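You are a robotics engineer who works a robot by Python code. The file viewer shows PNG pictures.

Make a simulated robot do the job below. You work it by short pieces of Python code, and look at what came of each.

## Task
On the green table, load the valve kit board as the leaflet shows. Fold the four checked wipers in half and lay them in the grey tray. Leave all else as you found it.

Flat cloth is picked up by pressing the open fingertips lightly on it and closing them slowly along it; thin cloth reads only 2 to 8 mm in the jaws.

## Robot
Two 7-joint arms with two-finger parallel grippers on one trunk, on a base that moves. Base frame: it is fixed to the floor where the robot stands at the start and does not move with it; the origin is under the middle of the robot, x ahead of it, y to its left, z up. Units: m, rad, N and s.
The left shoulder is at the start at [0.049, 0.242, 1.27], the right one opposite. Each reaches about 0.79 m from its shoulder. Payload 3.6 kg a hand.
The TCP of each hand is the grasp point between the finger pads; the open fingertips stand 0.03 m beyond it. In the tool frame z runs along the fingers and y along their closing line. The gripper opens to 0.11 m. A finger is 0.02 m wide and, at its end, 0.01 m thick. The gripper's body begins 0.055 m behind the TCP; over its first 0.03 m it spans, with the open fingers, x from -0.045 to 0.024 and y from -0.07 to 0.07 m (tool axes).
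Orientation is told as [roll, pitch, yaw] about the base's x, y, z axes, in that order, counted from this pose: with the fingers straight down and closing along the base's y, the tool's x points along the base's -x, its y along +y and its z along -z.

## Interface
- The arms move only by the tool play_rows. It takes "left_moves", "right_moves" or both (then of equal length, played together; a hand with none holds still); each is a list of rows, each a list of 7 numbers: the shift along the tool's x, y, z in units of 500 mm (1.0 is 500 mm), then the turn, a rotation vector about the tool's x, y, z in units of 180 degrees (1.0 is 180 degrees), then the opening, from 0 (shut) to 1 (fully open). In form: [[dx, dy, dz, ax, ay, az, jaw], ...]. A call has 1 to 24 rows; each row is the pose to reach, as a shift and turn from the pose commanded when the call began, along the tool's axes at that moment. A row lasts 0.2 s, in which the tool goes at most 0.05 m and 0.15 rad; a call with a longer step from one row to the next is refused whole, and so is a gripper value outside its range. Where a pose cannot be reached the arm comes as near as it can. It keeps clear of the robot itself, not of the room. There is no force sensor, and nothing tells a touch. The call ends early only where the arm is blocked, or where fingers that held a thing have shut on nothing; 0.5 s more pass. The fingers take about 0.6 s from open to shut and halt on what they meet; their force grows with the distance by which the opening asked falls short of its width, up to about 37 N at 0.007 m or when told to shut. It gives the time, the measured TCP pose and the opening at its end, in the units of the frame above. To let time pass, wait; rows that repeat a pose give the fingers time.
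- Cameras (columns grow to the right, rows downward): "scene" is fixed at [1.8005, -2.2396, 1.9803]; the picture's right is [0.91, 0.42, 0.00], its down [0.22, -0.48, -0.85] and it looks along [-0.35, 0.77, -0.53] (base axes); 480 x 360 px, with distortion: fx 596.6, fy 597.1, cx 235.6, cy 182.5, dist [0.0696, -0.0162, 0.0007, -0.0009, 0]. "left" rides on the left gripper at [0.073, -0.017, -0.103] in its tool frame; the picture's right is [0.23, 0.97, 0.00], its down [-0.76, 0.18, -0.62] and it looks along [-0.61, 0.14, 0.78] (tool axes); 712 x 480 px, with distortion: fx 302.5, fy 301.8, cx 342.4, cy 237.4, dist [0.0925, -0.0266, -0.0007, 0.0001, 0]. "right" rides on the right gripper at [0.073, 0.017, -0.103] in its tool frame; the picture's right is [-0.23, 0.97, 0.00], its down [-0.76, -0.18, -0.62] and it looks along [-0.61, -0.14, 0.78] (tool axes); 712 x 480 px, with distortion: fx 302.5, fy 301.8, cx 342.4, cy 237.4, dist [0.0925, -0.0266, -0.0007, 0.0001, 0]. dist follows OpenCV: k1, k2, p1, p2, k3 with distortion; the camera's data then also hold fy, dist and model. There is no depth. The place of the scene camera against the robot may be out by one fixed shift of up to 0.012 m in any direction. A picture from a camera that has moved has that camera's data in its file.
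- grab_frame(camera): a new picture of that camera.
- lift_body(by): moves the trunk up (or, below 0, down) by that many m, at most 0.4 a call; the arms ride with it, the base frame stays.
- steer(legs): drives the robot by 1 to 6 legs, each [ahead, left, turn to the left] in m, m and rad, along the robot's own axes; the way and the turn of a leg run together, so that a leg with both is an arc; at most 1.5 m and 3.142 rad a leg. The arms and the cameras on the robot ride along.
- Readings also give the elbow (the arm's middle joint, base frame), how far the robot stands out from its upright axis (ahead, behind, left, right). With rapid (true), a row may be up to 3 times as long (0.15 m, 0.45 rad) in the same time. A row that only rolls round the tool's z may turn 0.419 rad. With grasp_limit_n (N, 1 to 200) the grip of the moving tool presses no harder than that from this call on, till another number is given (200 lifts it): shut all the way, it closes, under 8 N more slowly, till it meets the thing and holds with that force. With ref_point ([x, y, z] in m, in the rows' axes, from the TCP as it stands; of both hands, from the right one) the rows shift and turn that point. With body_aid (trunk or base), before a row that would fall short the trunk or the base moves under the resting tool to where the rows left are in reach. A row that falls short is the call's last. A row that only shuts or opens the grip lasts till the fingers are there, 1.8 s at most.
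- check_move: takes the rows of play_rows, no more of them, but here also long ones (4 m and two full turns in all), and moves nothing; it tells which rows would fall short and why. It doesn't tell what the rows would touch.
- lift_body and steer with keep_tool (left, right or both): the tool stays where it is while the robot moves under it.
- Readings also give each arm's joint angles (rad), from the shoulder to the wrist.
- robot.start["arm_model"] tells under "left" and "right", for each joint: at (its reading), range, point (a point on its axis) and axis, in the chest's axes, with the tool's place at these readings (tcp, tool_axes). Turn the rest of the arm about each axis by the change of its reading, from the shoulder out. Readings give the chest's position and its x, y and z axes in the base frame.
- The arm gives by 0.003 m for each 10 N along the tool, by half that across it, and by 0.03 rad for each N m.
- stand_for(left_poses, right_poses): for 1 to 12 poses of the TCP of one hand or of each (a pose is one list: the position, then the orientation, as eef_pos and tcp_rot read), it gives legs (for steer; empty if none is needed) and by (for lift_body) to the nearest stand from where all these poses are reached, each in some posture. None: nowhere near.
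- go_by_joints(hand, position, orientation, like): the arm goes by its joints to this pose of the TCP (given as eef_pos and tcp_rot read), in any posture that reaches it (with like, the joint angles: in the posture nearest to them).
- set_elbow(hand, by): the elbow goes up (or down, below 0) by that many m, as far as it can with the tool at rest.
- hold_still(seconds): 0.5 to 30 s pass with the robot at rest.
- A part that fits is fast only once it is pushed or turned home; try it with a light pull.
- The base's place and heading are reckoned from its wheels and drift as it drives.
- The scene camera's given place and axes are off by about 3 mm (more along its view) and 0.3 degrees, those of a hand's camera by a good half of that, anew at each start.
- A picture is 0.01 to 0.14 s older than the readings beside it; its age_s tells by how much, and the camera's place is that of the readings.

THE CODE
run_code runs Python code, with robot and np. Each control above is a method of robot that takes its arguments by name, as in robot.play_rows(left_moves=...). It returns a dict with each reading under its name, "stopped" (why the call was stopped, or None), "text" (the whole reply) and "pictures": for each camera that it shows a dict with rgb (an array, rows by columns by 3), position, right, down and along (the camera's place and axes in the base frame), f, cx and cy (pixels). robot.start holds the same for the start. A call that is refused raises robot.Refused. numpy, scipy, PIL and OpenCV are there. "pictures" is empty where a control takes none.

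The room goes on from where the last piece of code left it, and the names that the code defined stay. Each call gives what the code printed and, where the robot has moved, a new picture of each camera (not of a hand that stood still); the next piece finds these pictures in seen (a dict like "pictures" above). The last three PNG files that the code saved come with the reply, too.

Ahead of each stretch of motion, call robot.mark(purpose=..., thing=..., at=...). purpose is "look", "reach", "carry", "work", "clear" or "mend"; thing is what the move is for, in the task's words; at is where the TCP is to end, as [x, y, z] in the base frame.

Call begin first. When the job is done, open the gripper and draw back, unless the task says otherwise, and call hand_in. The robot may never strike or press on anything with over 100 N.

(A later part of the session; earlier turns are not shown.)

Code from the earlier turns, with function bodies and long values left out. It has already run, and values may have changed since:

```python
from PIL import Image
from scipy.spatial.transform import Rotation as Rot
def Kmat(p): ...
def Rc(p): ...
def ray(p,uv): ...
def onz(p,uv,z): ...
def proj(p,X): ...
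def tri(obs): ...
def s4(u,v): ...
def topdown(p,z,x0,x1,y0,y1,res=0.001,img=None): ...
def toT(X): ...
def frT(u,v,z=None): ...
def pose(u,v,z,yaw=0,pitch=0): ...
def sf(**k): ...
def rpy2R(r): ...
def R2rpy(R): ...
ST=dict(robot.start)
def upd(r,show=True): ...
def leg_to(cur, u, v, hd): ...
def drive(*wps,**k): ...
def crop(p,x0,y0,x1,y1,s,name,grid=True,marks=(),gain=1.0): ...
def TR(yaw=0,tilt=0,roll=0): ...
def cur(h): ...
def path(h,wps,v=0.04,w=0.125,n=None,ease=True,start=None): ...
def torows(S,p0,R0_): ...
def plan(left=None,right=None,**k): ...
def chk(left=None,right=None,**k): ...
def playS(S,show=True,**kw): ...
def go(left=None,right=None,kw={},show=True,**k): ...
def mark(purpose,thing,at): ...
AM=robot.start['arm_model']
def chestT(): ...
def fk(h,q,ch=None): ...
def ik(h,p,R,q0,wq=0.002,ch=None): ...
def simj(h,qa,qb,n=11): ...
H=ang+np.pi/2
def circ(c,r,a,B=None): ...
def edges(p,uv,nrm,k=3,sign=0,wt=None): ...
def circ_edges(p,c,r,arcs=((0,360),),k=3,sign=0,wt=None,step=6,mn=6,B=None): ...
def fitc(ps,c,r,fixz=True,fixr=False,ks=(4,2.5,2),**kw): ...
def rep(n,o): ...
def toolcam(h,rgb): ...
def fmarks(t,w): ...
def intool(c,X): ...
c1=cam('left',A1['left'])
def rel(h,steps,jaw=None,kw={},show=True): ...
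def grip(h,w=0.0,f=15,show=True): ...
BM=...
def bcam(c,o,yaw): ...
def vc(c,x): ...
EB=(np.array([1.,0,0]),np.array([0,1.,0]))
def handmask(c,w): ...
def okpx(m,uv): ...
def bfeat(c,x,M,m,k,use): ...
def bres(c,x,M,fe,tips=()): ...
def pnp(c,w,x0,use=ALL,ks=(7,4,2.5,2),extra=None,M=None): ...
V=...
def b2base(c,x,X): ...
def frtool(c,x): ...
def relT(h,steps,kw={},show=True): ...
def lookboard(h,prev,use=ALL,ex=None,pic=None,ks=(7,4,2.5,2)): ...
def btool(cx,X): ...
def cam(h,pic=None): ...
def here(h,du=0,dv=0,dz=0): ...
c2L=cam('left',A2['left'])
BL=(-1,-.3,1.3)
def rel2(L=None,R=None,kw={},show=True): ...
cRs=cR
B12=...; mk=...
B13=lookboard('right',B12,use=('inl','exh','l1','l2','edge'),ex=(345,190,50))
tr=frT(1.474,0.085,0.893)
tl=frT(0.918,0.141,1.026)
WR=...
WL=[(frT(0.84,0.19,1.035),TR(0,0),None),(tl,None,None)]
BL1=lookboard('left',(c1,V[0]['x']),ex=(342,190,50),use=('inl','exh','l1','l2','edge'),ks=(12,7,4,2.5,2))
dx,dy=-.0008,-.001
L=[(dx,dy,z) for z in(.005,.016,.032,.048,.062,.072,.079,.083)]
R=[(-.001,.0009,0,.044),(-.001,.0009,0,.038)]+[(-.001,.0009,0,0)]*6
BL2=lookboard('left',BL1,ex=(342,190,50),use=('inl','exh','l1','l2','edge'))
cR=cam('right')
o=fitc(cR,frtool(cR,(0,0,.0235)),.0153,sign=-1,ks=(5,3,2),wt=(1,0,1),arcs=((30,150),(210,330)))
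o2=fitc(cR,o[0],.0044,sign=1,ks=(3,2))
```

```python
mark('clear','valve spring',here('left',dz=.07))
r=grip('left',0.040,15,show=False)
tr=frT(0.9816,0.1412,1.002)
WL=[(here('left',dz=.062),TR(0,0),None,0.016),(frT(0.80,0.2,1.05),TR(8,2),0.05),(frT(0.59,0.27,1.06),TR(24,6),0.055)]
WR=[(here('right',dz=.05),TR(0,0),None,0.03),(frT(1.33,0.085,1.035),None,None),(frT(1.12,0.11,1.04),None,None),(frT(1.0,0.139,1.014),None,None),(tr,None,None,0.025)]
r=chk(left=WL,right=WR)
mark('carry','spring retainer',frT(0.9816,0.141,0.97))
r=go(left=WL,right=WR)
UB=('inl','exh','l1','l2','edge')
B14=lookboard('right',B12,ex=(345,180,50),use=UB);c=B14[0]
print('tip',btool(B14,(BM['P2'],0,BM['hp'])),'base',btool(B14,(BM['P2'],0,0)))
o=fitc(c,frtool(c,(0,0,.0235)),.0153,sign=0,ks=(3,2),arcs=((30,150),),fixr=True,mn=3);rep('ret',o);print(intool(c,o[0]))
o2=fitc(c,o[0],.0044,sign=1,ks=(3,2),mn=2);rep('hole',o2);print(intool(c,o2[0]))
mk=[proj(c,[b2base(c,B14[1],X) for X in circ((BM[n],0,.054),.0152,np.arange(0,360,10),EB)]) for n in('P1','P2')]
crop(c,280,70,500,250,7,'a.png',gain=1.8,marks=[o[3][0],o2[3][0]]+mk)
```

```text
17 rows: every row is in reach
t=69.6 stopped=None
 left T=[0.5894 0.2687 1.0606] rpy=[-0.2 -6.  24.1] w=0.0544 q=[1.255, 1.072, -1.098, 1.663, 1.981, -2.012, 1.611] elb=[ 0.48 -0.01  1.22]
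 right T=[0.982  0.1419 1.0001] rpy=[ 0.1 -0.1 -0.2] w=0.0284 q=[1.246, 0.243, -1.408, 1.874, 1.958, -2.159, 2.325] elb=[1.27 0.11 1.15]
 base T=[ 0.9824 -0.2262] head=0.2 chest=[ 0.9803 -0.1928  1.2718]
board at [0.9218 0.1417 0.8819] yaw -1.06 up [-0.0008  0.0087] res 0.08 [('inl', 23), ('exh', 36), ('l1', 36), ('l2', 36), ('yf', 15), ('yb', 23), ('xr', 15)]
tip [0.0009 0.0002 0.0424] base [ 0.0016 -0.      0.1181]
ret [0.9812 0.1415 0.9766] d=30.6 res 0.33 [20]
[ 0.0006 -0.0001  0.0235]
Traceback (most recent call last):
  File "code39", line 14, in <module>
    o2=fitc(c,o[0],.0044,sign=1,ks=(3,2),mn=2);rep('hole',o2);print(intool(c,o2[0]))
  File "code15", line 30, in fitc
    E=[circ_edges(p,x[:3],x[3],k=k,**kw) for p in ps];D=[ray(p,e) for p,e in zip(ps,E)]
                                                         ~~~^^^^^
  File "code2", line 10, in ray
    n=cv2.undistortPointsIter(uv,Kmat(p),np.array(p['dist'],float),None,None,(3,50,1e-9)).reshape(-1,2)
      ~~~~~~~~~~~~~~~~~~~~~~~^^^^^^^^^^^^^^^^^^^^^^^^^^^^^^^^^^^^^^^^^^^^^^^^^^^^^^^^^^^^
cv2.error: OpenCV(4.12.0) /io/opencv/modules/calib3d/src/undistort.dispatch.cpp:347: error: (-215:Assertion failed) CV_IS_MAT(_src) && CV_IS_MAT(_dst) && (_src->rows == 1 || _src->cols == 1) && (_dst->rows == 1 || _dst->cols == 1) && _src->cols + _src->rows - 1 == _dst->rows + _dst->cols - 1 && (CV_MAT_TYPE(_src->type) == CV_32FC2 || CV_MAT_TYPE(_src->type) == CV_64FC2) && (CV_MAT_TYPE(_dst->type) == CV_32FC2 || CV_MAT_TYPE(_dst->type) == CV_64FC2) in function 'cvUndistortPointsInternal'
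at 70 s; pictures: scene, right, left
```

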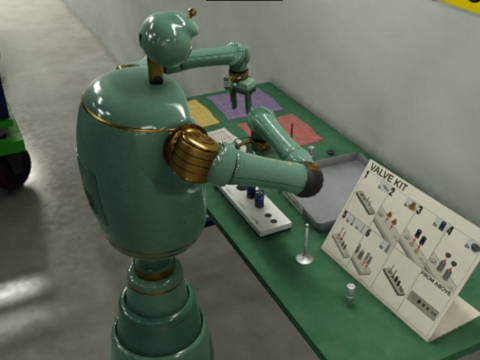

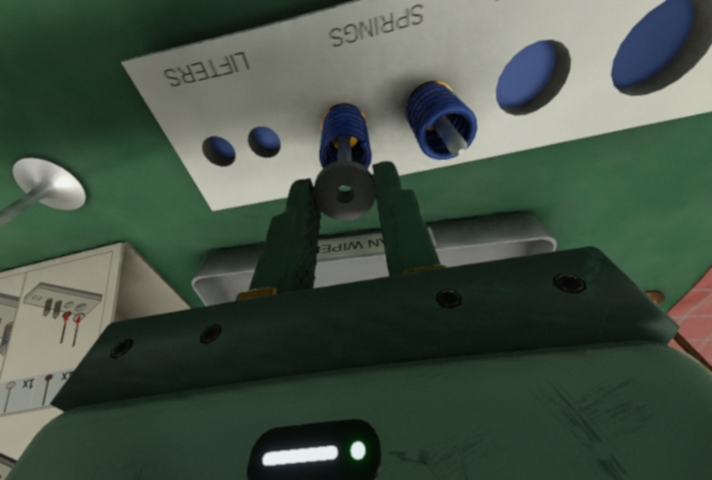

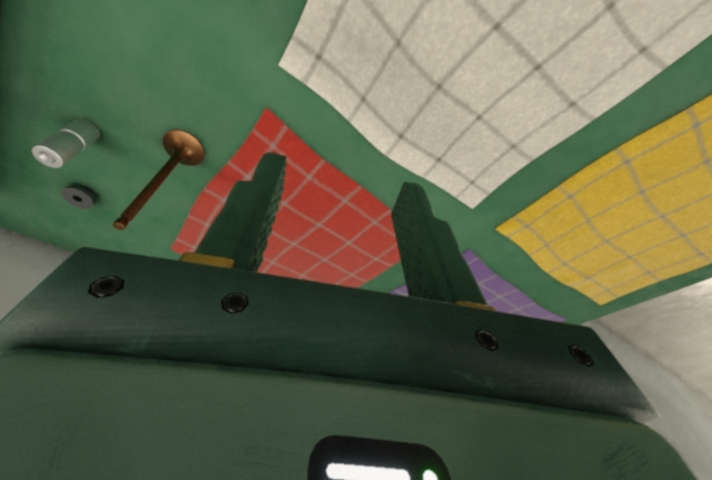

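```python
cLw=cam('left')
def inboard(cx,X):
    c,x=cx;return Rot.from_rotvec(x[:3]).as_matrix().T@(Rc(c)@(np.array(X)-c['position']))+x[3:6]
for cx,nm in((B14,'B14'),(BL2,'BL2'),(BL1,'BL1')):
  for n in('P1','P2'):
    if (nm,n) not in(('B14','P1'),('BL2','P2'),('BL1','P2')): continue
    for z in(.051,.053,.055):
        o=fitc(cx[0],b2base(*cx,(BM[n],0,z)),.0152,wt=BL,sign=-1,ks=(3,2),arcs=((10,130),) if n=='P2' else ((50,190),),fixr=True);print(nm,n,z,inboard(cx,o[0])-[BM[n],0,0],round(o[2],2))
c=B14[0]
mk=[proj(c,[b2base(c,B14[1],X) for X in circ((BM[n],0,.053),.0152,np.arange(0,360,10),EB)]) for n in('P1','P2')]
crop(c,280,70,500,250,7,'a.png',gain=1.8,marks=mk+[proj(c,circ(frtool(c,(.0005,0,.0235)),.0153,np.arange(0,360,10)))])
crop(cLw,20,100,220,250,7,'b.png',gain=1.5)
```

```text
B14 P1 0.051 [0.0002 0.0003 0.051 ] 0.11
B14 P1 0.053 [ 0.0009 -0.0008  0.053 ] 0.14
B14 P1 0.055 [ 0.0015 -0.0019  0.055 ] 0.23
BL2 P2 0.051 [0.     0.0023 0.051 ] 0.1
BL2 P2 0.053 [-0.001   0.0007  0.053 ] 0.22
BL2 P2 0.055 [-0.002 -0.001  0.055] 0.22
BL1 P2 0.051 [-0.0002  0.0014  0.051 ] 0.08
BL1 P2 0.053 [-0.0008  0.0005  0.053 ] 0.09
BL1 P2 0.055 [-0.0013 -0.0005  0.055 ] 0.11
at 70 s; pictures: a.png, b.png
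```

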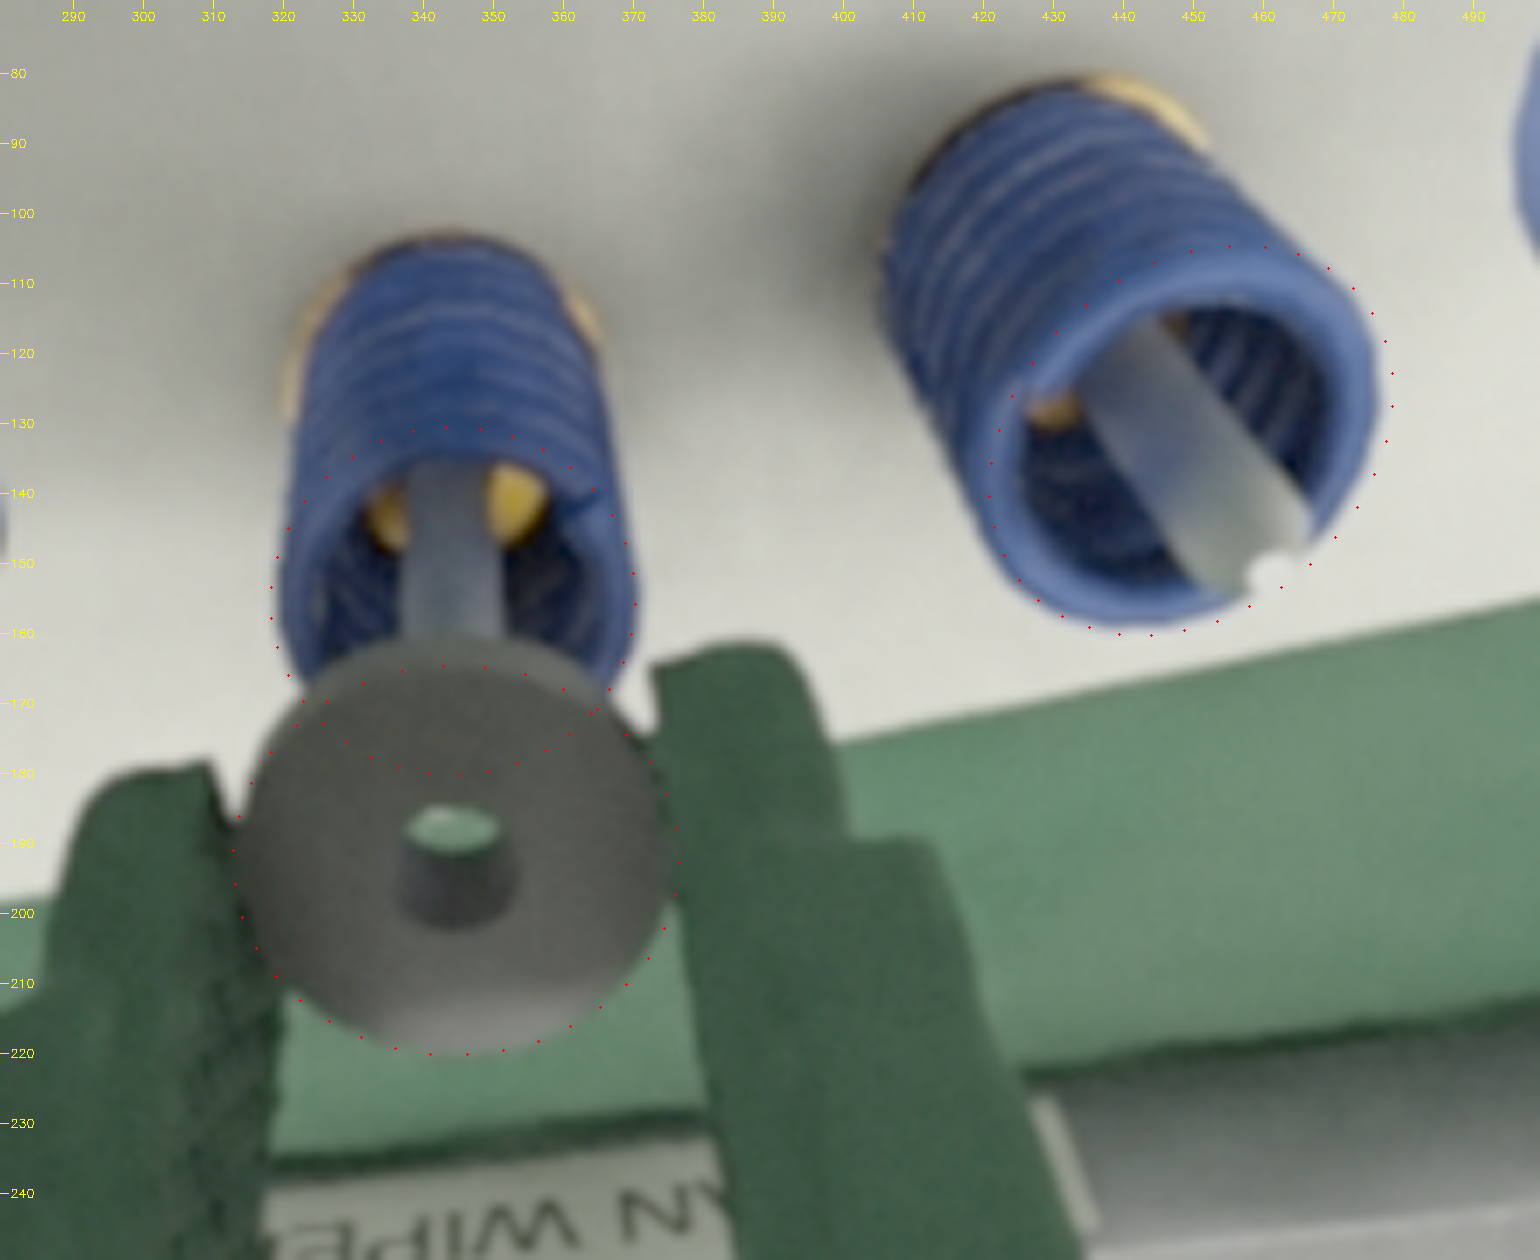

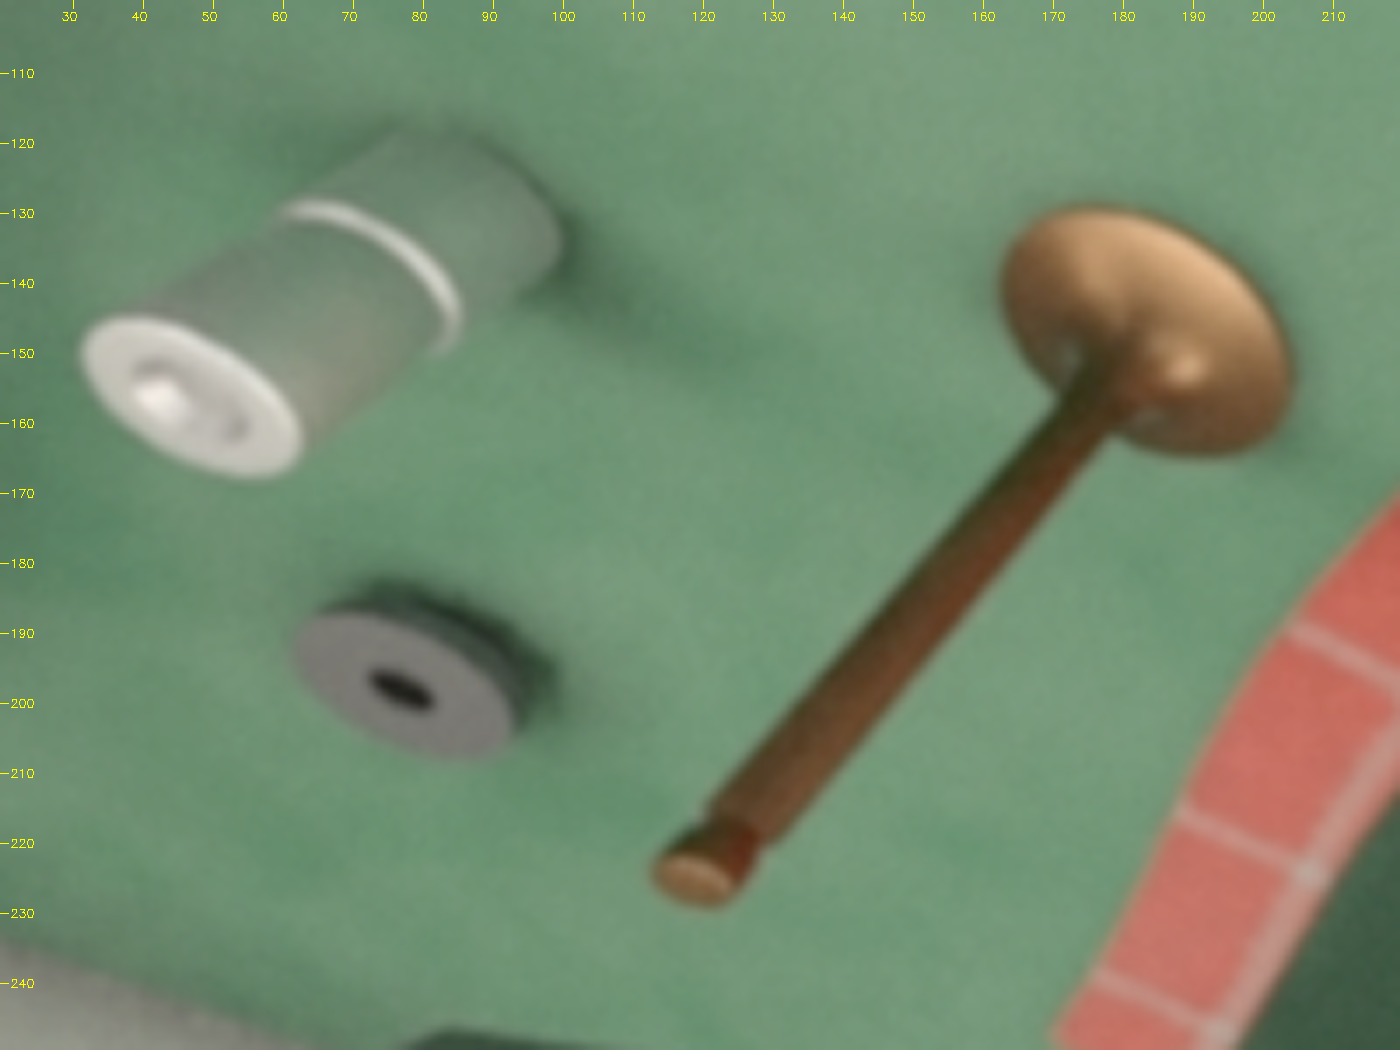

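```python
dx,dy=.0003,.0002
r=relT('right',[(dx,dy,z) for z in(.003,.007,.012,.019,.026,.031,.033)])
B15=lookboard('right',B14,ex=(345,180,50),use=UB);c=B15[0]
print('tip',btool(B15,(BM['P2'],0,BM['hp'])),'base',btool(B15,(BM['P2'],0,0)))
crop(c,280,110,420,250,8,'a.png',gain=1.8,marks=[proj(c,circ(frtool(c,(.0005,0,.0235)),.0153,np.arange(0,360,10)))])
for n,uv,z,rr,wt in(('retA',(77,198),.870,.015,(1,0,1)),('lifterA',(47,156),.912,.011,(1,0,1)),('valveCu',(183,147),.861,.019,(1,-.5,0))):
    o=fitc(cLw,onz(cLw,uv,z),rr,sign=-1,ks=(3,2),wt=wt);rep(n,o)
    o2=fitc(c2L,o[0],rr,sign=-1,ks=(5,3,2),wt=wt);rep('   2L',o2)
    X,e=tri([(cLw,proj(cLw,o[0])),(c2L,proj(c2L,o2[0]))]);print('   ',toT(X),e)
X,e=tri([(cLw,(118.5,225.5)),(c2L,(565,296))]);print('Cu top',toT(X),e)
```

```text
t=71.1 stopped=None
 left T=[0.5895 0.2681 1.0609] rpy=[-0.2 -6.  24.1] w=0.0544 q=[1.255, 1.072, -1.098, 1.663, 1.981, -2.012, 1.611] elb=[ 0.48 -0.01  1.22]
 right T=[0.982  0.1419 0.9703] rpy=[ 0.1 -0.1 -0.2] w=0.0284 q=[1.173, 0.243, -1.419, 1.84, 1.854, -2.121, 2.264] elb=[1.27 0.1  1.13]
 base T=[ 0.9824 -0.2263] head=0.2 chest=[ 0.9805 -0.1936  1.272 ]
board at [0.9221 0.1416 0.8825] yaw -0.99 up [0.     0.0074] res 0.09 [('exh', 36), ('l1', 36), ('l2', 36), ('yf', 15), ('yb', 16), ('xr', 15)]
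tip [0.0009 0.     0.0122] base [ 0.0015 -0.0001  0.088 ]
retA [0.7514 0.5667 0.87  ] d=28.7 res 0.05 [37]
   2L [0.75   0.5694 0.87  ] d=30.8 res 0.29 [53]
    [0.7511 0.5668 0.8712] [0.001, 0.001]
lifterA [0.7599 0.4761 0.912 ] d=21.6 res 0.12 [60]
   2L [0.7568 0.4771 0.912 ] d=22.0 res 0.08 [60]
    [0.7587 0.4741 0.9146] [0.0006, 0.0006]
valveCu [0.679  0.4339 0.861 ] d=38.8 res 0.10 [36]
   2L [0.6779 0.4341 0.861 ] d=37.6 res 0.16 [39]
    [0.6788 0.4332 0.8621] [0.0002, 0.0002]
Cu top [0.6792 0.4334 0.9833] [0.0005, 0.0005]
at 71 s; pictures: scene, right, a.png
```

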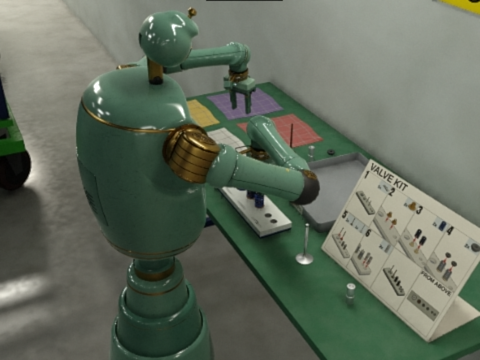

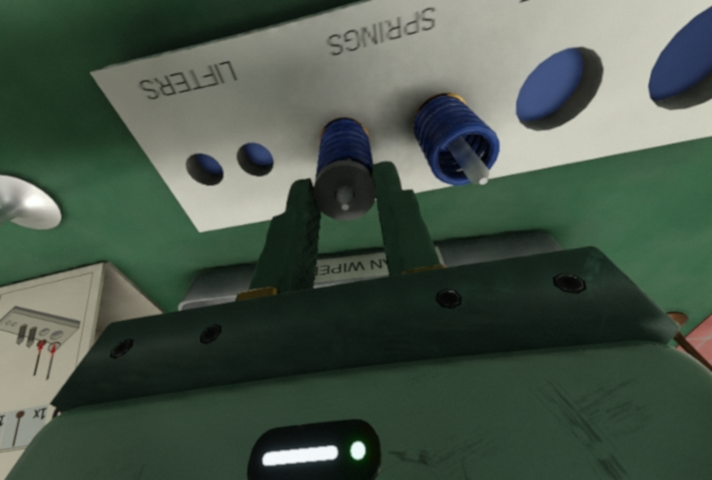

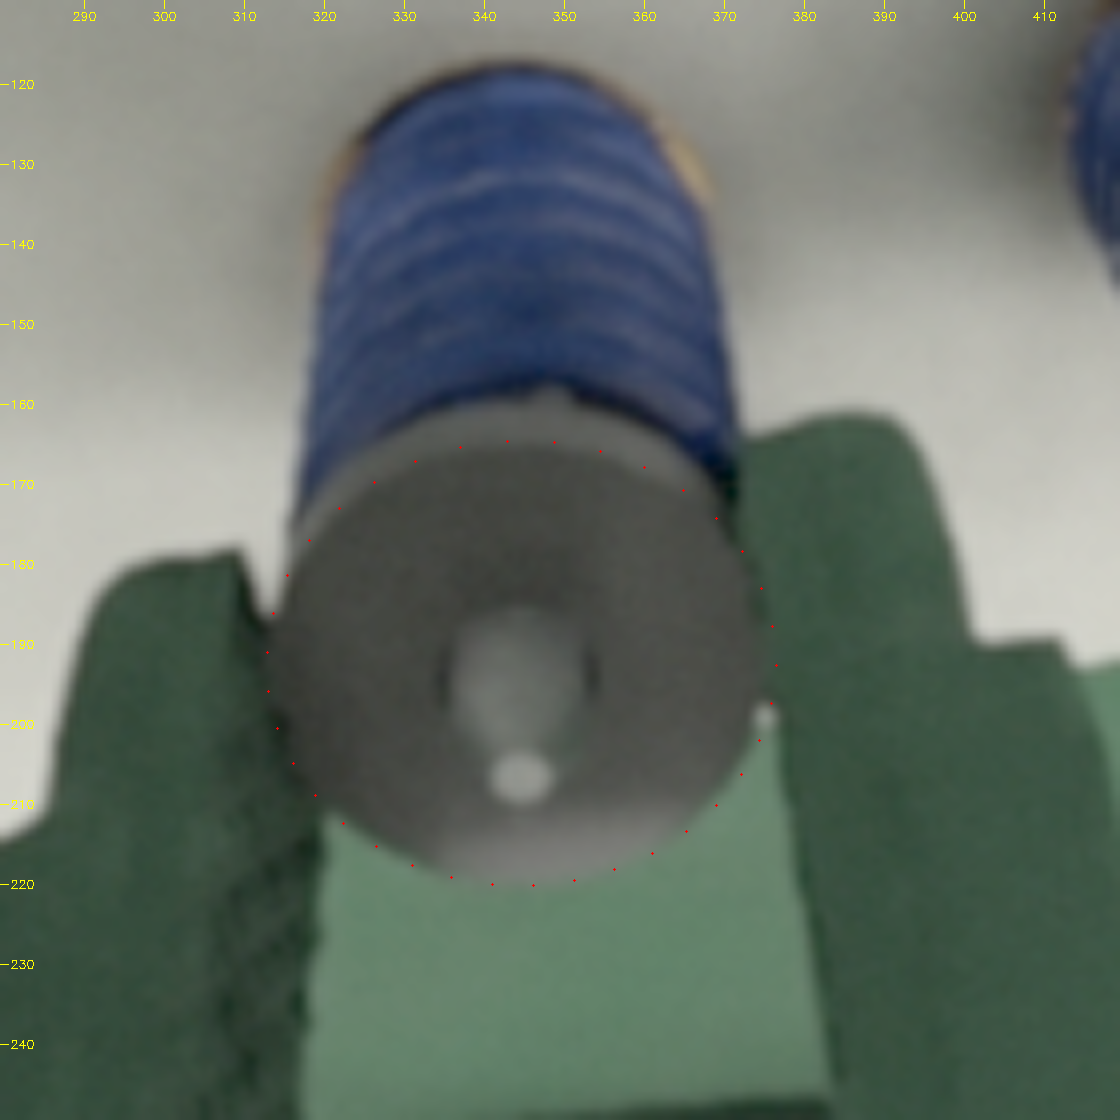

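```python
mark('clear','spring retainer',here('right',dz=.075))
r=grip('right',0.042,15,show=False)
r=go(right=[(here('right',dz=.04),None,None,0.02),(frT(1.02,0.125,1.05),TR(10,0),0.04)])
B16=lookboard('right',B14,use=UB);c=B16[0]
for z in(.057,.059,.061,.063,.066):
    o=fitc(c,b2base(*B16,(BM['P2'],0,z)),.0152,sign=0,ks=(3,2),arcs=((20,200),));print(z,inboard(B16,o[0])-[BM['P2'],0,0],round(o[1]*2000,1),round(o[2],2))
uv=proj(c,b2base(*B16,(BM['P2'],0,.05))).astype(int)
crop(c,uv[0]-70,max(0,uv[1]-60),uv[0]+130,uv[1]+50,8,'a.png',gain=1.6,marks=[proj(c,[b2base(*B16,X) for X in circ((BM['P2'],0,.059),.0152,np.arange(0,360,10),EB)])])
```

```text
t=73.3 stopped=None
 left T=[0.5891 0.2686 1.0604] rpy=[-0.3 -5.9 24.1] w=0.0544 q=[1.257, 1.072, -1.098, 1.663, 1.981, -2.014, 1.611] elb=[ 0.48 -0.01  1.22]
 right T=[1.0193 0.1257 1.0505] rpy=[-0.4 -0.1 10. ] w=0.0396 q=[1.363, 0.356, -1.379, 2.051, 2.155, -2.224, 2.271] elb=[1.3  0.12 1.19]
 base T=[ 0.9824 -0.2262] head=0.2 chest=[ 0.98   -0.1927  1.2717]
board at [0.9203 0.1418 0.8812] yaw -1.08 up [0.0008 0.0132] res 0.07 [('inl', 36), ('exh', 36), ('l1', 36), ('l2', 36), ('yf', 34), ('yb', 32), ('xl', 4), ('xr', 15)]
0.057 [-0.0004  0.0021  0.057 ] 30.8 0.07
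0.059 [-0.0001  0.0012  0.059 ] 30.5 0.09
0.061 [0.0002 0.0003 0.061 ] 30.2 0.09
0.063 [ 0.0006 -0.0006  0.063 ] 30.0 0.09
0.066 [ 0.0011 -0.0019  0.066 ] 29.5 0.1
at 73 s; pictures: scene, right, a.png
```

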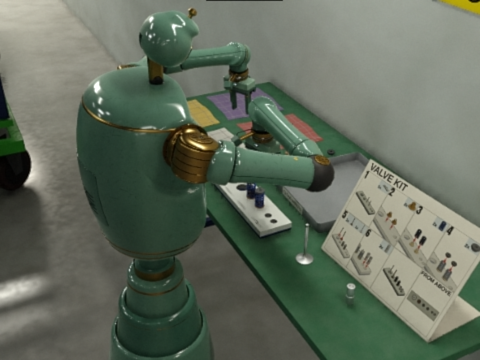

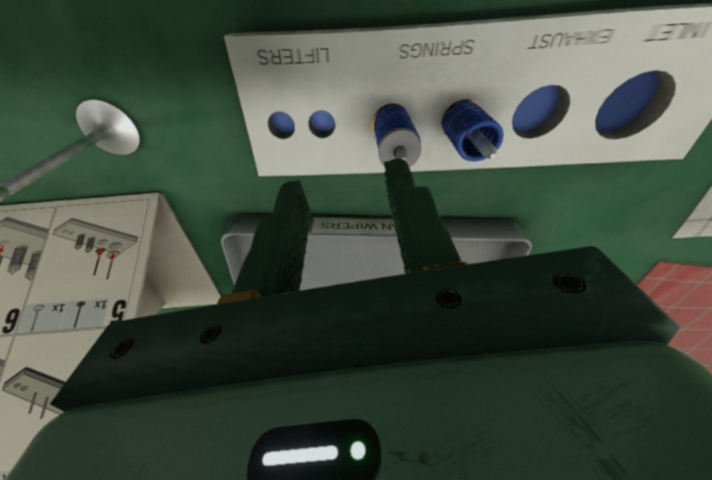

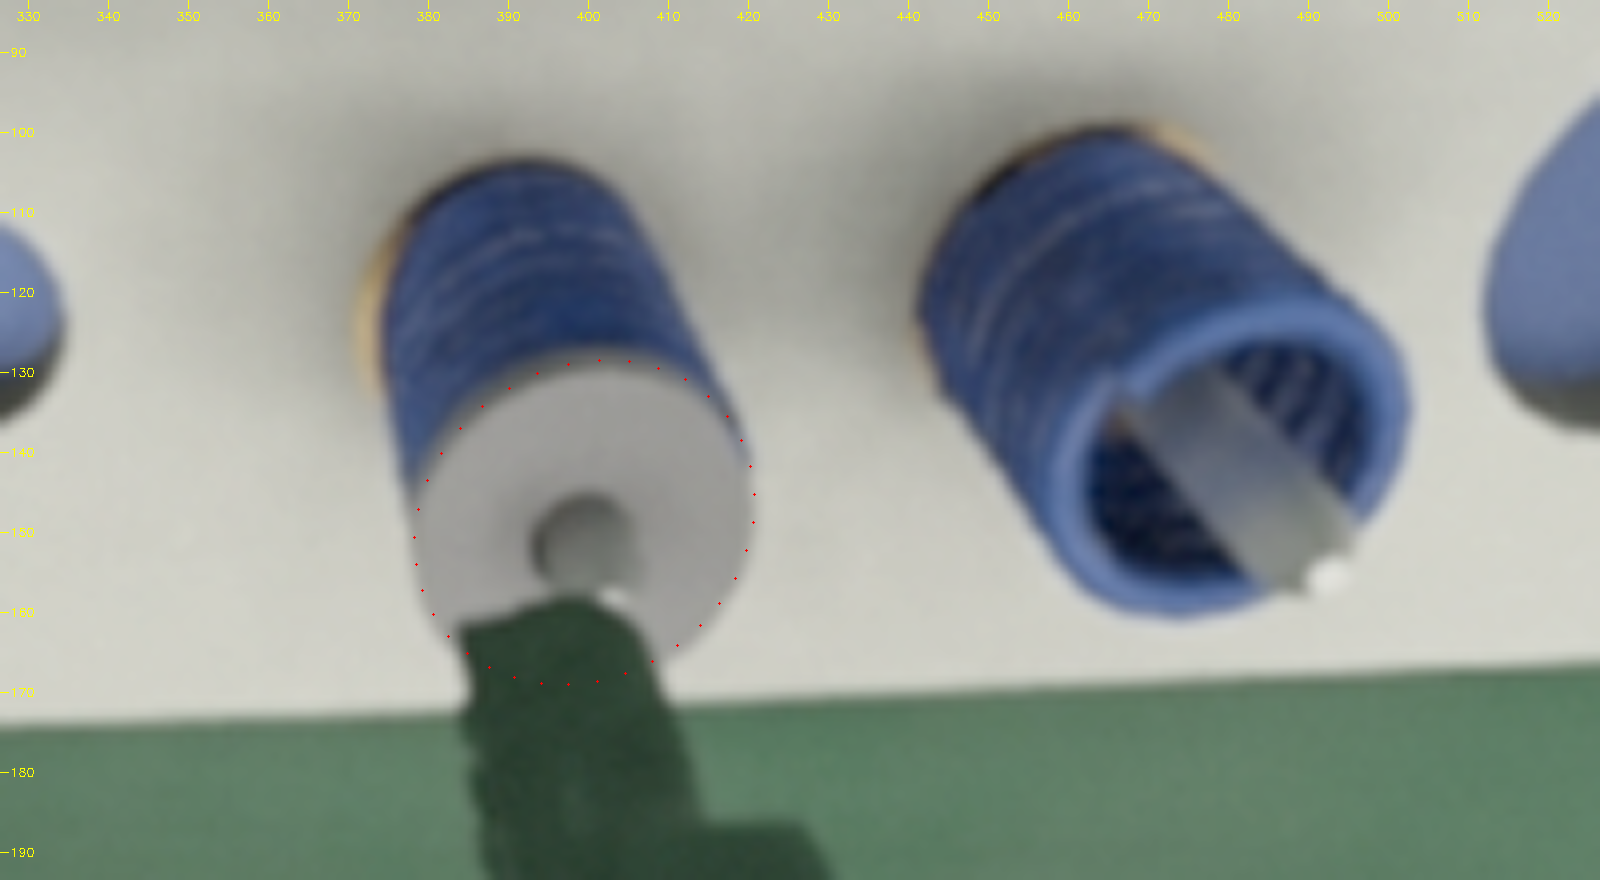

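```python
def chest_at(u,v,hd,dz=0):
    b=ST['robot x, y, heading'];cp,cR_=chestT();th=H+np.radians(hd)-b[2];Rz=Rot.from_euler('z',th).as_matrix()
    return np.r_[frT(u,v),dz]+Rz@(cp-np.r_[b[:2],0]),Rz@cR_
def reach(h,ch,L,q0=None):
    q0=np.array([1.2,.6,-1.3,1.8,1.9,-2.0,1.8]) if q0 is None else q0
    lo,hi=np.array(AM[h]['range']).T
    for n,wp in L:
        q,e=ik(h,frT(*wp[:3]),TR(*wp[3:]),q0,ch=ch);print(h,n,wp,q.round(2),'err %.4f'%e,'margin %.2f'%np.minimum(q-lo,hi-q).min(),toT(fk(h,q,ch)[2][3]).round(2))
ch=chest_at(0.865,-0.18,-33)
reach('left',ch,[('retA',(.751,.567,.894,-8,12)),('P1',(.918,.142,1.0,-40,12)),('P1',(.918,.142,.965,-40,12)),('Cu',(.679,.433,.99,-10,0)),('exh',(.854,.142,1.03,-35,0)),('exh',(.854,.142,.99,-35,0)),('liftA',(.759,.475,.92,-10,0)),('l1',(1.038,.142,.93,-45,0))])
reach('right',ch,[('St',(1.243,.147,.99,-10,0)),('inl',(.786,.143,1.03,20,0)),('inl',(.786,.143,.99,20,0)),('liftB',(1.4485,.16,.92,-30,0)),('l2',(1.075,.141,.93,45,0)),('l2',(1.075,.141,.93,-45,0))])
```

```text
left retA (0.751, 0.567, 0.894, -8, 12) [ 1.1   0.85 -1.19  0.89  1.59 -1.33  0.85] err 0.0001 margin 0.86 [0.62 0.28 1.16]
left P1 (0.918, 0.142, 1.0, -40, 12) [ 1.18  0.7  -1.48  2.49  1.7  -2.14  2.33] err 0.0000 margin 0.02 [0.66 0.29 1.15]
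left P1 (0.918, 0.142, 0.965, -40, 12) [ 1.03  0.7  -1.47  2.44  1.54 -2.12  2.24] err 0.0000 margin 0.08 [0.65 0.27 1.12]
left Cu (0.679, 0.433, 0.99, -10, 0) [ 1.1   1.37 -1.2   1.67  1.95 -1.68  1.21] err 0.0000 margin 0.84 [0.48 0.23 1.23]
left exh (0.854, 0.142, 1.03, -35, 0) [ 1.35  0.88 -1.49  2.49  2.06 -2.02  2.23] err 0.0161 margin 0.02 [0.62 0.3  1.21]
left exh (0.854, 0.142, 0.99, -35, 0) [ 1.15  0.9  -1.46  2.49  1.86 -2.03  2.21] err 0.0074 margin 0.02 [0.6  0.28 1.17]
left liftA (0.759, 0.475, 0.92, -10, 0) [ 1.03  1.01 -1.14  1.33  1.79 -1.66  1.17] err 0.0000 margin 1.07 [0.57 0.27 1.17]
left l1 (1.038, 0.142, 0.93, -45, 0) [ 1.1   0.32 -1.46  1.86  1.72 -2.01  1.95] err 0.0000 margin 0.66 [0.77 0.26 1.11]
right St (1.243, 0.147, 0.99, -10, 0) [ 1.21  0.53 -1.25  1.66  1.9  -2.08  1.35] err 0.0000 margin 0.78 [ 1.35 -0.12  1.16]
right inl (0.786, 0.143, 1.03, 20, 0) [ 1.37 -0.38 -1.57  1.57  1.87 -1.84  1.59] err 0.0451 margin 0.02 [1.12 0.04 1.19]
right inl (0.786, 0.143, 0.99, 20, 0) [ 1.18 -0.38 -1.57  1.53  1.73 -1.92  1.57] err 0.0424 margin 0.02 [1.11 0.02 1.14]
right liftB (1.4485, 0.16, 0.92, -30, 0) [ 1.24  0.47 -1.21  0.79  1.72 -1.71  0.75] err 0.0001 margin 0.75 [ 1.34 -0.1   1.16]
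right l2 (1.075, 0.141, 0.93, 45, 0) [ 1.07  0.23 -1.39  1.73  1.71 -2.07  0.76] err 0.0000 margin 0.63 [ 1.27 -0.07  1.1 ]
right l2 (1.075, 0.141, 0.93, -45, 0) [ 1.14  0.24 -1.47  1.73  1.72 -1.98  2.31] err 0.0000 margin 0.64 [ 1.28 -0.06  1.12]
at 73 s; pictures: none, as the robot has not moved
```

```python
def marg(h,ch,wp):
    q,e=ik(h,frT(*wp[:3]),TR(*wp[3:]),np.array([1.2,.6,-1.3,1.7,1.9,-2.0,1.6]),ch=ch);lo,hi=np.array(AM[h]['range']).T
    m=np.minimum(q-lo,hi-q);m[3]=min(hi[3]-q[3],q[3]-0.3)
    return m.min() if e<.001 else -e*10
TS=[('left',(.751,.567,.894,-12,14)),('left',(.918,.142,1.0,-35,14)),('left',(.854,.142,1.03,-30,0)),('right',(.786,.143,1.02,20,0)),('right',(1.4485,.16,.92,-35,0)),('right',(1.4485,.16,.92,-35,12))]
for hd in(-18,-22,-26,-30):
    for u in(.74,.77,.80,.83):
        ch=chest_at(u,-0.18,hd);print(hd,u,np.round([marg(h,ch,wp) for h,wp in TS],2))
```

```text
-18 0.74 [-0.34  0.45  0.57  0.47 -0.06  0.49]
-18 0.77 [-0.26  0.54  0.46  0.37  0.33  0.71]
-18 0.8 [-0.2   0.44  0.36  0.28  0.59  0.88]
-18 0.83 [-0.14  0.34  0.27  0.18  0.77  1.02]
-22 0.74 [-0.21  0.52  0.51  0.39 -0.15  0.34]
-22 0.77 [-0.13  0.49  0.4   0.3   0.06  0.6 ]
-22 0.8 [-0.07  0.38  0.3   0.21  0.45  0.79]
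-22 0.83 [-0.02  0.28  0.21  0.11  0.66  0.93]
-26 0.74 [-0.08  0.55  0.44  0.32 -0.25  0.08]
-26 0.77 [-0.01  0.43  0.34  0.23 -0.09  0.46]
-26 0.8 [0.19 0.32 0.24 0.14 0.25 0.68]
-26 0.83 [0.3  0.22 0.15 0.04 0.53 0.84]
-30 0.74 [ 0.16  0.48  0.38  0.25 -0.35 -0.09]
-30 0.77 [ 0.33  0.37  0.27  0.16 -0.19  0.27]
-30 0.8 [ 0.43  0.26  0.18  0.07 -0.04  0.54]
-30 0.83 [ 0.49  0.16  0.08 -0.1   0.35  0.73]
at 73 s; pictures: none, as the robot has not moved
```

```python
mark('reach','spring retainer',frT(0.67,0.44,1.06))
r=drive((0.785,-0.183,-28))
cL=cam('left');cR=cam('right')
```

```text
legs [[-0.006, 0.204, -0.492]]
t=75.5 stopped=None
 left T=[0.6664 0.4395 1.0601] rpy=[-0.3 -5.9 -4.1] w=0.0544 q=[1.257, 1.072, -1.098, 1.663, 1.981, -2.014, 1.611] elb=[0.44 0.25 1.22]
 right T=[0.9786 0.111  1.0507] rpy=[ -0.5   0.  -18.3] w=0.0396 q=[1.365, 0.358, -1.381, 2.051, 2.159, -2.224, 2.269] elb=[ 1.23 -0.03  1.19]
 base T=[ 0.781  -0.1789] head=-27.7 chest=[ 0.7936 -0.1514  1.2718]
at 75 s; pictures: scene, right, left
```

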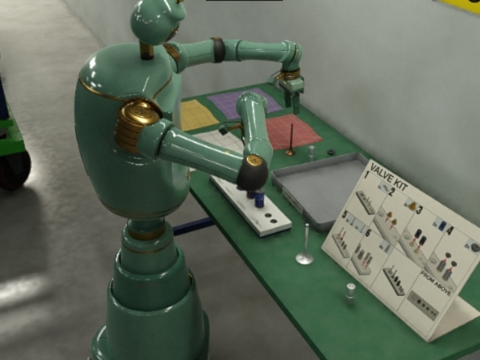

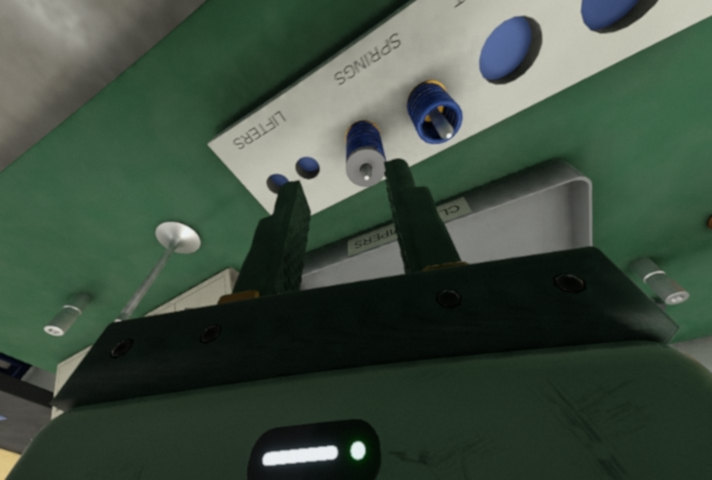

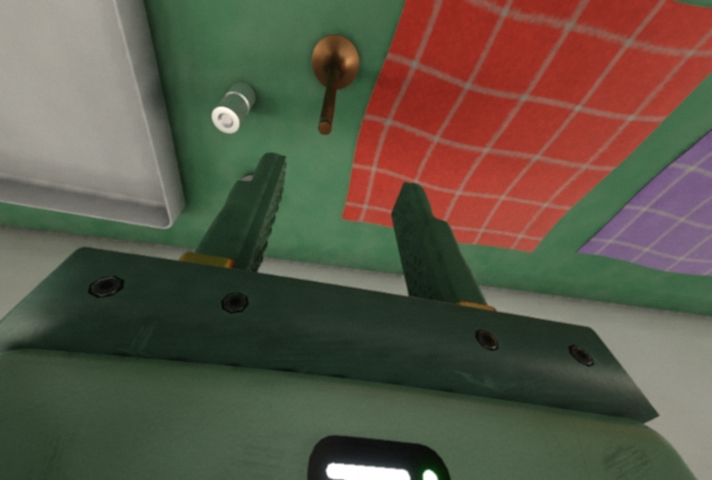

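```python
B17=lookboard('right',B16,use=UB,ks=(14,9,5,3,2));cR=B17[0]
o=fitc(cL,onz(cL,(226,120),.912),.011,sign=-1,ks=(3,2),wt=(1,0,1));rep('lifterA',o)
o=fitc(cL,onz(cL,(335,62),.861),.019,sign=-1,ks=(3,2),wt=(1,-.5,0));rep('Cu',o)
print('Cu top',toT(onz(cL,(325.5,128.5),.983)))
o=fitc(cR,onz(cR,(178,237),.859),.025,sign=-1,ks=(3,2));rep('St',o)
o=fitc(cR,onz(cR,(54,330),.911),.011,sign=-1,ks=(3,2));rep('lifterB',o)
o=fitc(cR,b2base(*B17,(BM['P2'],0,.061)),.0152,sign=0,ks=(3,2));print(inboard(B17,o[0])-[BM['P2'],0,0],o[1])
print('wall/table edge',toT(onz(cL,(100,233),.857)),toT(onz(cL,(600,300),.857)))
print('tray back corner',toT(onz(cL,(168,222),.895)),toT(onz(cL,(10,202),.895)))
```

```text
board at [0.9197 0.1424 0.8815] yaw -1.17 up [0.0065 0.0109] res 0.05 [('exh', 36), ('l1', 32), ('yf', 20), ('yb', 28), ('xr', 8)]
lifterA [0.7595 0.4784 0.912 ] d=21.3 res 0.06 [60]
Cu [0.6784 0.4378 0.861 ] d=40.4 res 0.05 [44]
Cu top [0.6785 0.4376 0.983 ]
St [1.2379 0.1432 0.859 ] d=50.2 res 0.07 [58]
lifterB [1.4392 0.1515 0.911 ] d=21.3 res 0.19 [60]
[-0.0001  0.0003  0.061 ] 0.015262949913204144
wall/table edge [0.9587 0.6962 0.857 ] [0.2237 0.7069 0.857 ]
tray back corner [0.8425 0.6203 0.895 ] [0.9952 0.6209 0.895 ]
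at 75 s; pictures: none, as the robot has not moved
```

```python
RL=TR(-8,14);ret=frT(0.751,0.570,0.871)
tl=ret-RL@[0,0,.0225]+[0,0,.024]
WL=[(frT(0.735,0.54,1.02),TR(-7,12),0.05),(tl+[0,0,.03],RL,None),(tl,None,None,0.025)]
tr=frT(1.239,0.1435,1.03)
WR=[(frT(1.16,0.135,1.045),TR(-15,0),0.034),(tr,TR(-15,0),None)]
r=chk(left=WL+[(tl-[0,0,.026],None,None)],right=WR)
mark('reach','spring retainer',tl-[0,0,.024])
r=go(left=WL,right=WR)
cL=cam('left');cR=cam('right')
for z in(.868,.871,.874):
    o=fitc(cL,onz(cL,proj(cL,ret),z),.015,sign=-1,ks=(10,6,3,2),wt=(1,0,1));rep('ret',o)
    o=fitc(cL,o[0],.0045,sign=1,ks=(3,2));rep('  hole',o)
crop(cL,260,110,430,240,7,'a.png',gain=1.6)
crop(cR,260,70,430,240,7,'b.png',gain=1.6)
```

```text
9 rows: every row is in reach
t=78.4 stopped=None
 left T=[0.7492 0.5651 0.9173] rpy=[  0.1 -14.1  -7.8] w=0.0515 q=[1.203, 0.483, -1.072, 0.658, 1.405, -1.422, 0.895] elb=[0.61 0.27 1.16]
 right T=[1.2381 0.1432 1.03  ] rpy=[ -0.1   0.  -14.8] w=0.0335 q=[1.14, 0.723, -0.984, 1.646, 2.026, -2.281, 1.368] elb=[ 1.29 -0.14  1.16]
 base T=[ 0.7812 -0.1791] head=-27.7 chest=[ 0.7948 -0.152   1.2722]
ret [0.7523 0.575  0.868 ] d=31.0 res 0.13 [49]
  hole [0.7523 0.5751 0.868 ] d=9.2 res 0.07 [60]
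ret [0.7523 0.5726 0.871 ] d=30.3 res 0.13 [49]
  hole [0.7523 0.5727 0.871 ] d=9.0 res 0.07 [60]
ret [0.7523 0.5702 0.874 ] d=29.6 res 0.13 [49]
  hole [0.7523 0.5703 0.874 ] d=8.8 res 0.07 [60]
at 78 s; pictures: scene, right, left, a.png, b.png
```

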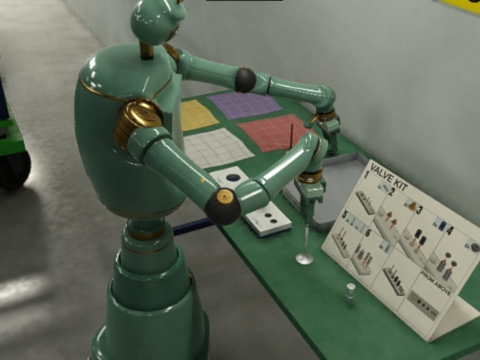

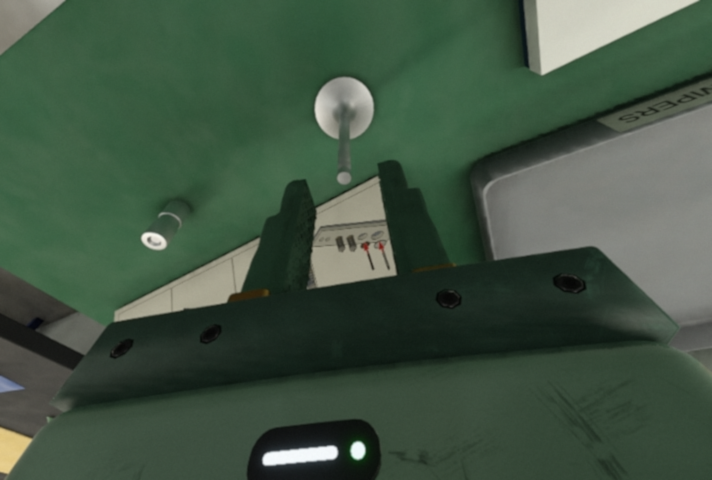

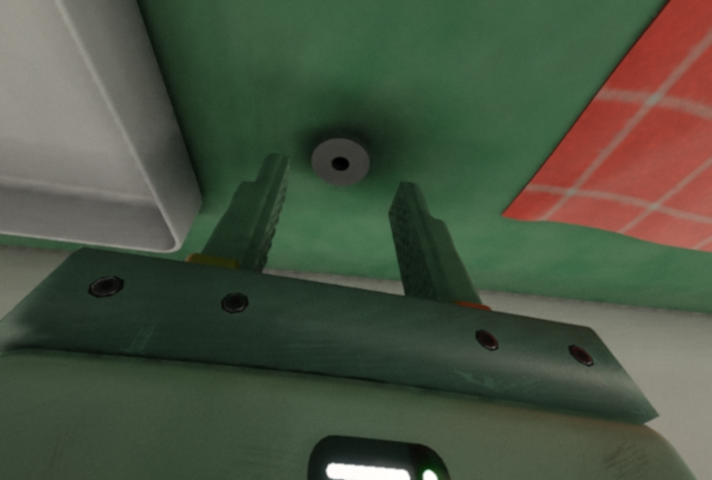

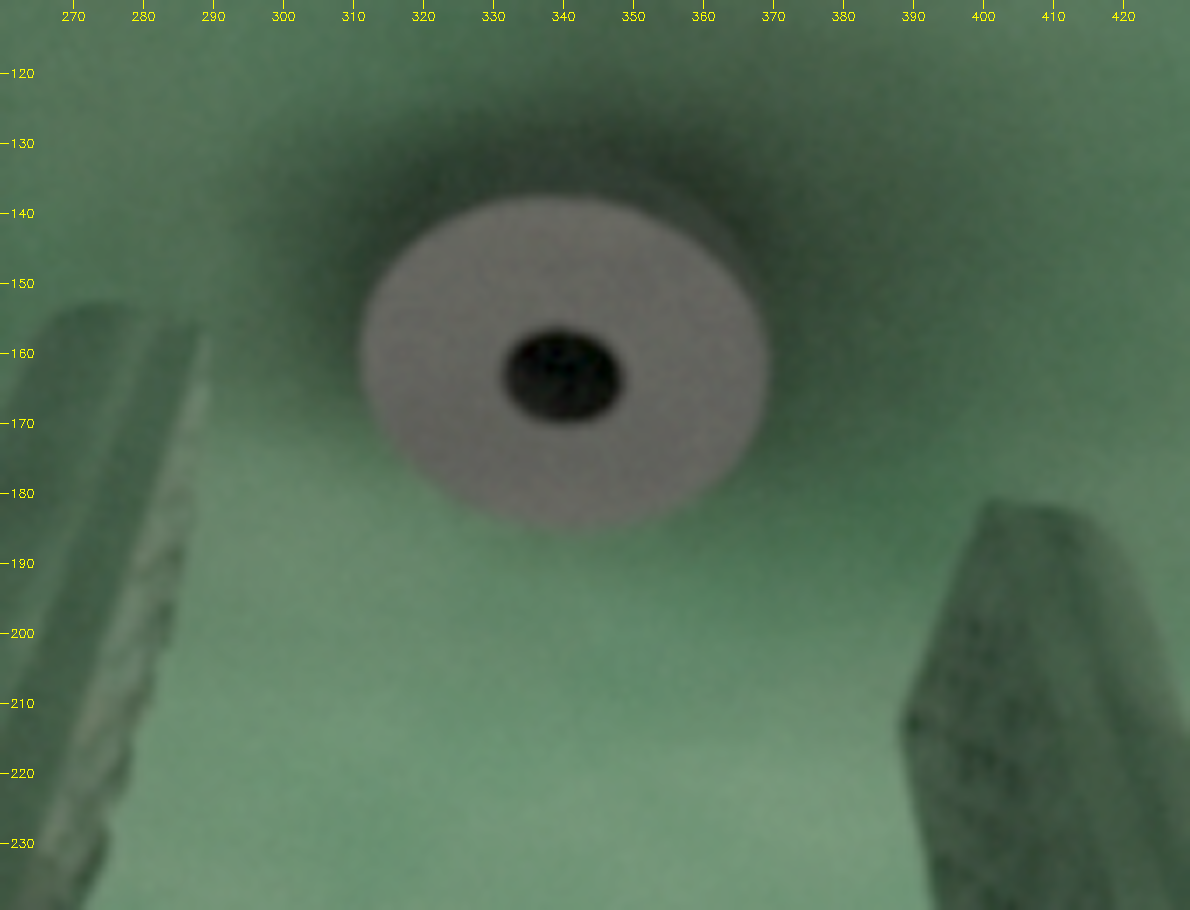

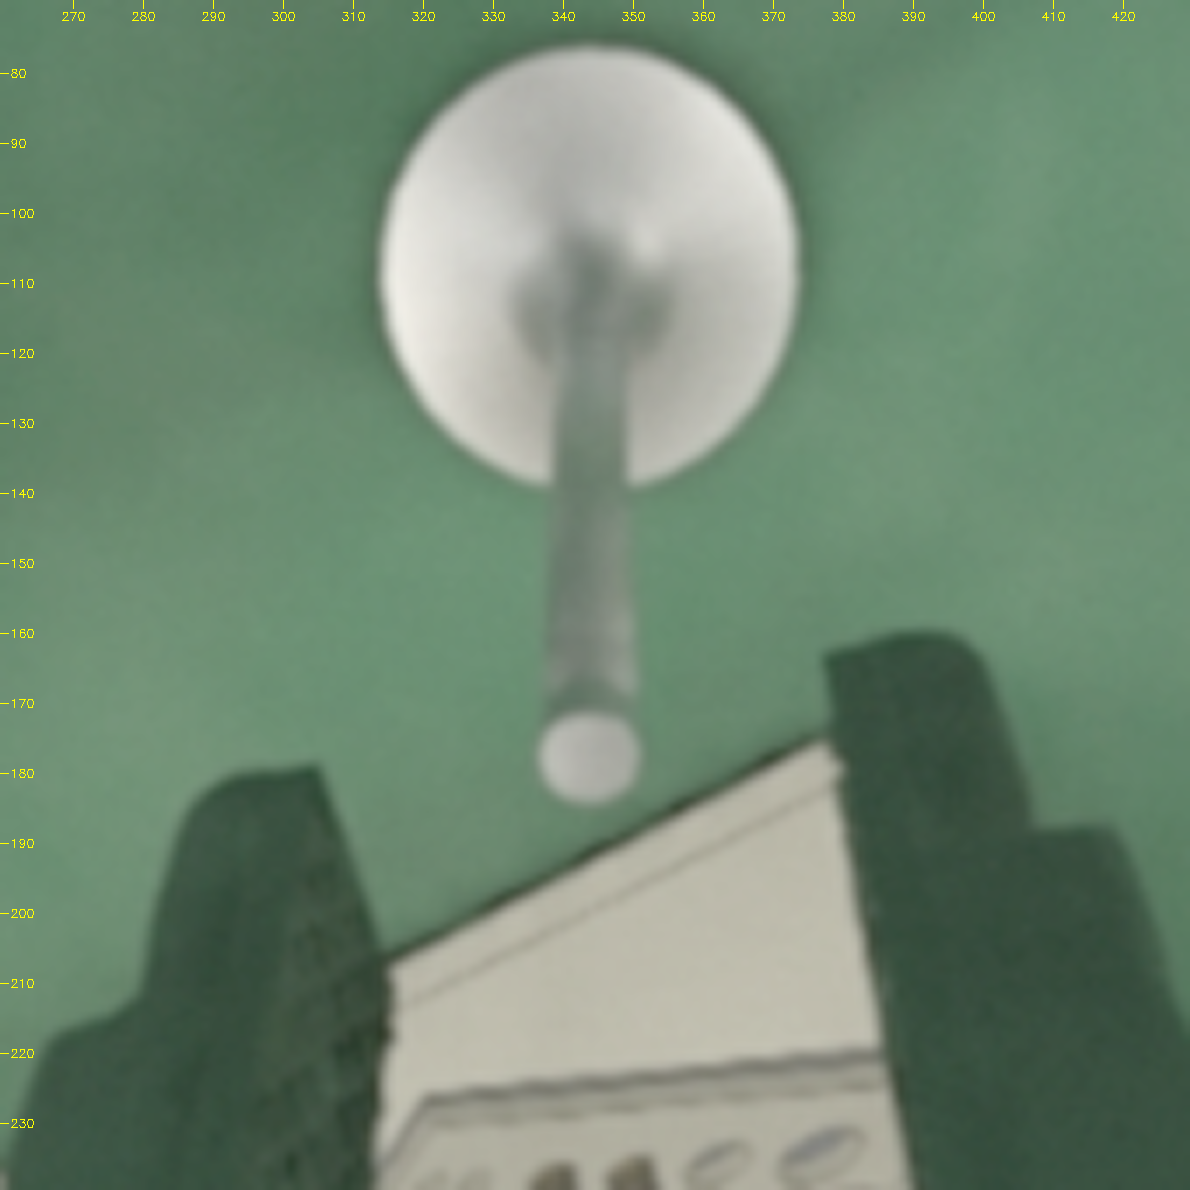

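```python
o=fitc(cR,onz(cR,(344,107),.859),.025,sign=-1,ks=(3,2));rep('St',o);st=o[0].copy()
for z in(.98,.985,.99):
    o=fitc(cR,onz(cR,(343.7,177.7),z),.0038,sign=-1,ks=(3,2));rep('top',o)
ret=frT(0.7523,0.5727,0.871)
tl=ret-RL@[0,0,.0225];tr=np.r_[st[:2],0.965]
mark('reach','spring retainer',tl)
r=go(left=[(tl+[0,0,.008],RL,None,0.01),(tl,None,0.046,0.006)],right=[(tr+[0,0,.03],TR(-15,0),None,0.02),(tr,None,0.028,0.02)])
cL=cam('left');cR=cam('right')
o=fitc(cL,ret,.015,sign=-1,ks=(5,3,2),wt=(1,0,1));rep('ret',o);print(intool(cL,o[0]))
o=fitc(cR,st,.025,sign=-1,ks=(5,3,2));rep('St',o);print(intool(cR,o[0]))
Image.fromarray(np.hstack([crop(c,260,80,430,280,5,None,gain=1.6) for c in(cL,cR)])).save('a.png')
```

```text
St [1.2394 0.1464 0.859 ] d=50.5 res 0.06 [57]
top [1.24   0.1471 0.98  ] d=7.8 res 0.06 [60]
top [1.2388 0.1448 0.985 ] d=7.6 res 0.06 [60]
top [1.2376 0.1425 0.99  ] d=7.3 res 0.06 [60]
t=80.1 stopped=None
 left T=[0.7514 0.5665 0.8928] rpy=[  0. -14.  -8.] w=0.0454 q=[1.203, 0.405, -1.068, 0.49, 1.377, -1.325, 0.784] elb=[0.63 0.27 1.15]
 right T=[1.2399 0.147  0.9648] rpy=[  0.3  -0.1 -15.4] w=0.0295 q=[0.995, 0.672, -0.944, 1.562, 1.805, -2.131, 1.206] elb=[ 1.27 -0.14  1.13]
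 base T=[ 0.7812 -0.1791] head=-27.7 chest=[ 0.7948 -0.152   1.2722]
ret [0.7523 0.5732 0.871 ] d=30.5 res 0.13 [42]
[-0.0008 -0.      0.023 ]
St [1.2402 0.1463 0.859 ] d=50.4 res 0.08 [57]
[ 0.0005 -0.0014  0.1059]
at 80 s; pictures: scene, right, left, a.png
```

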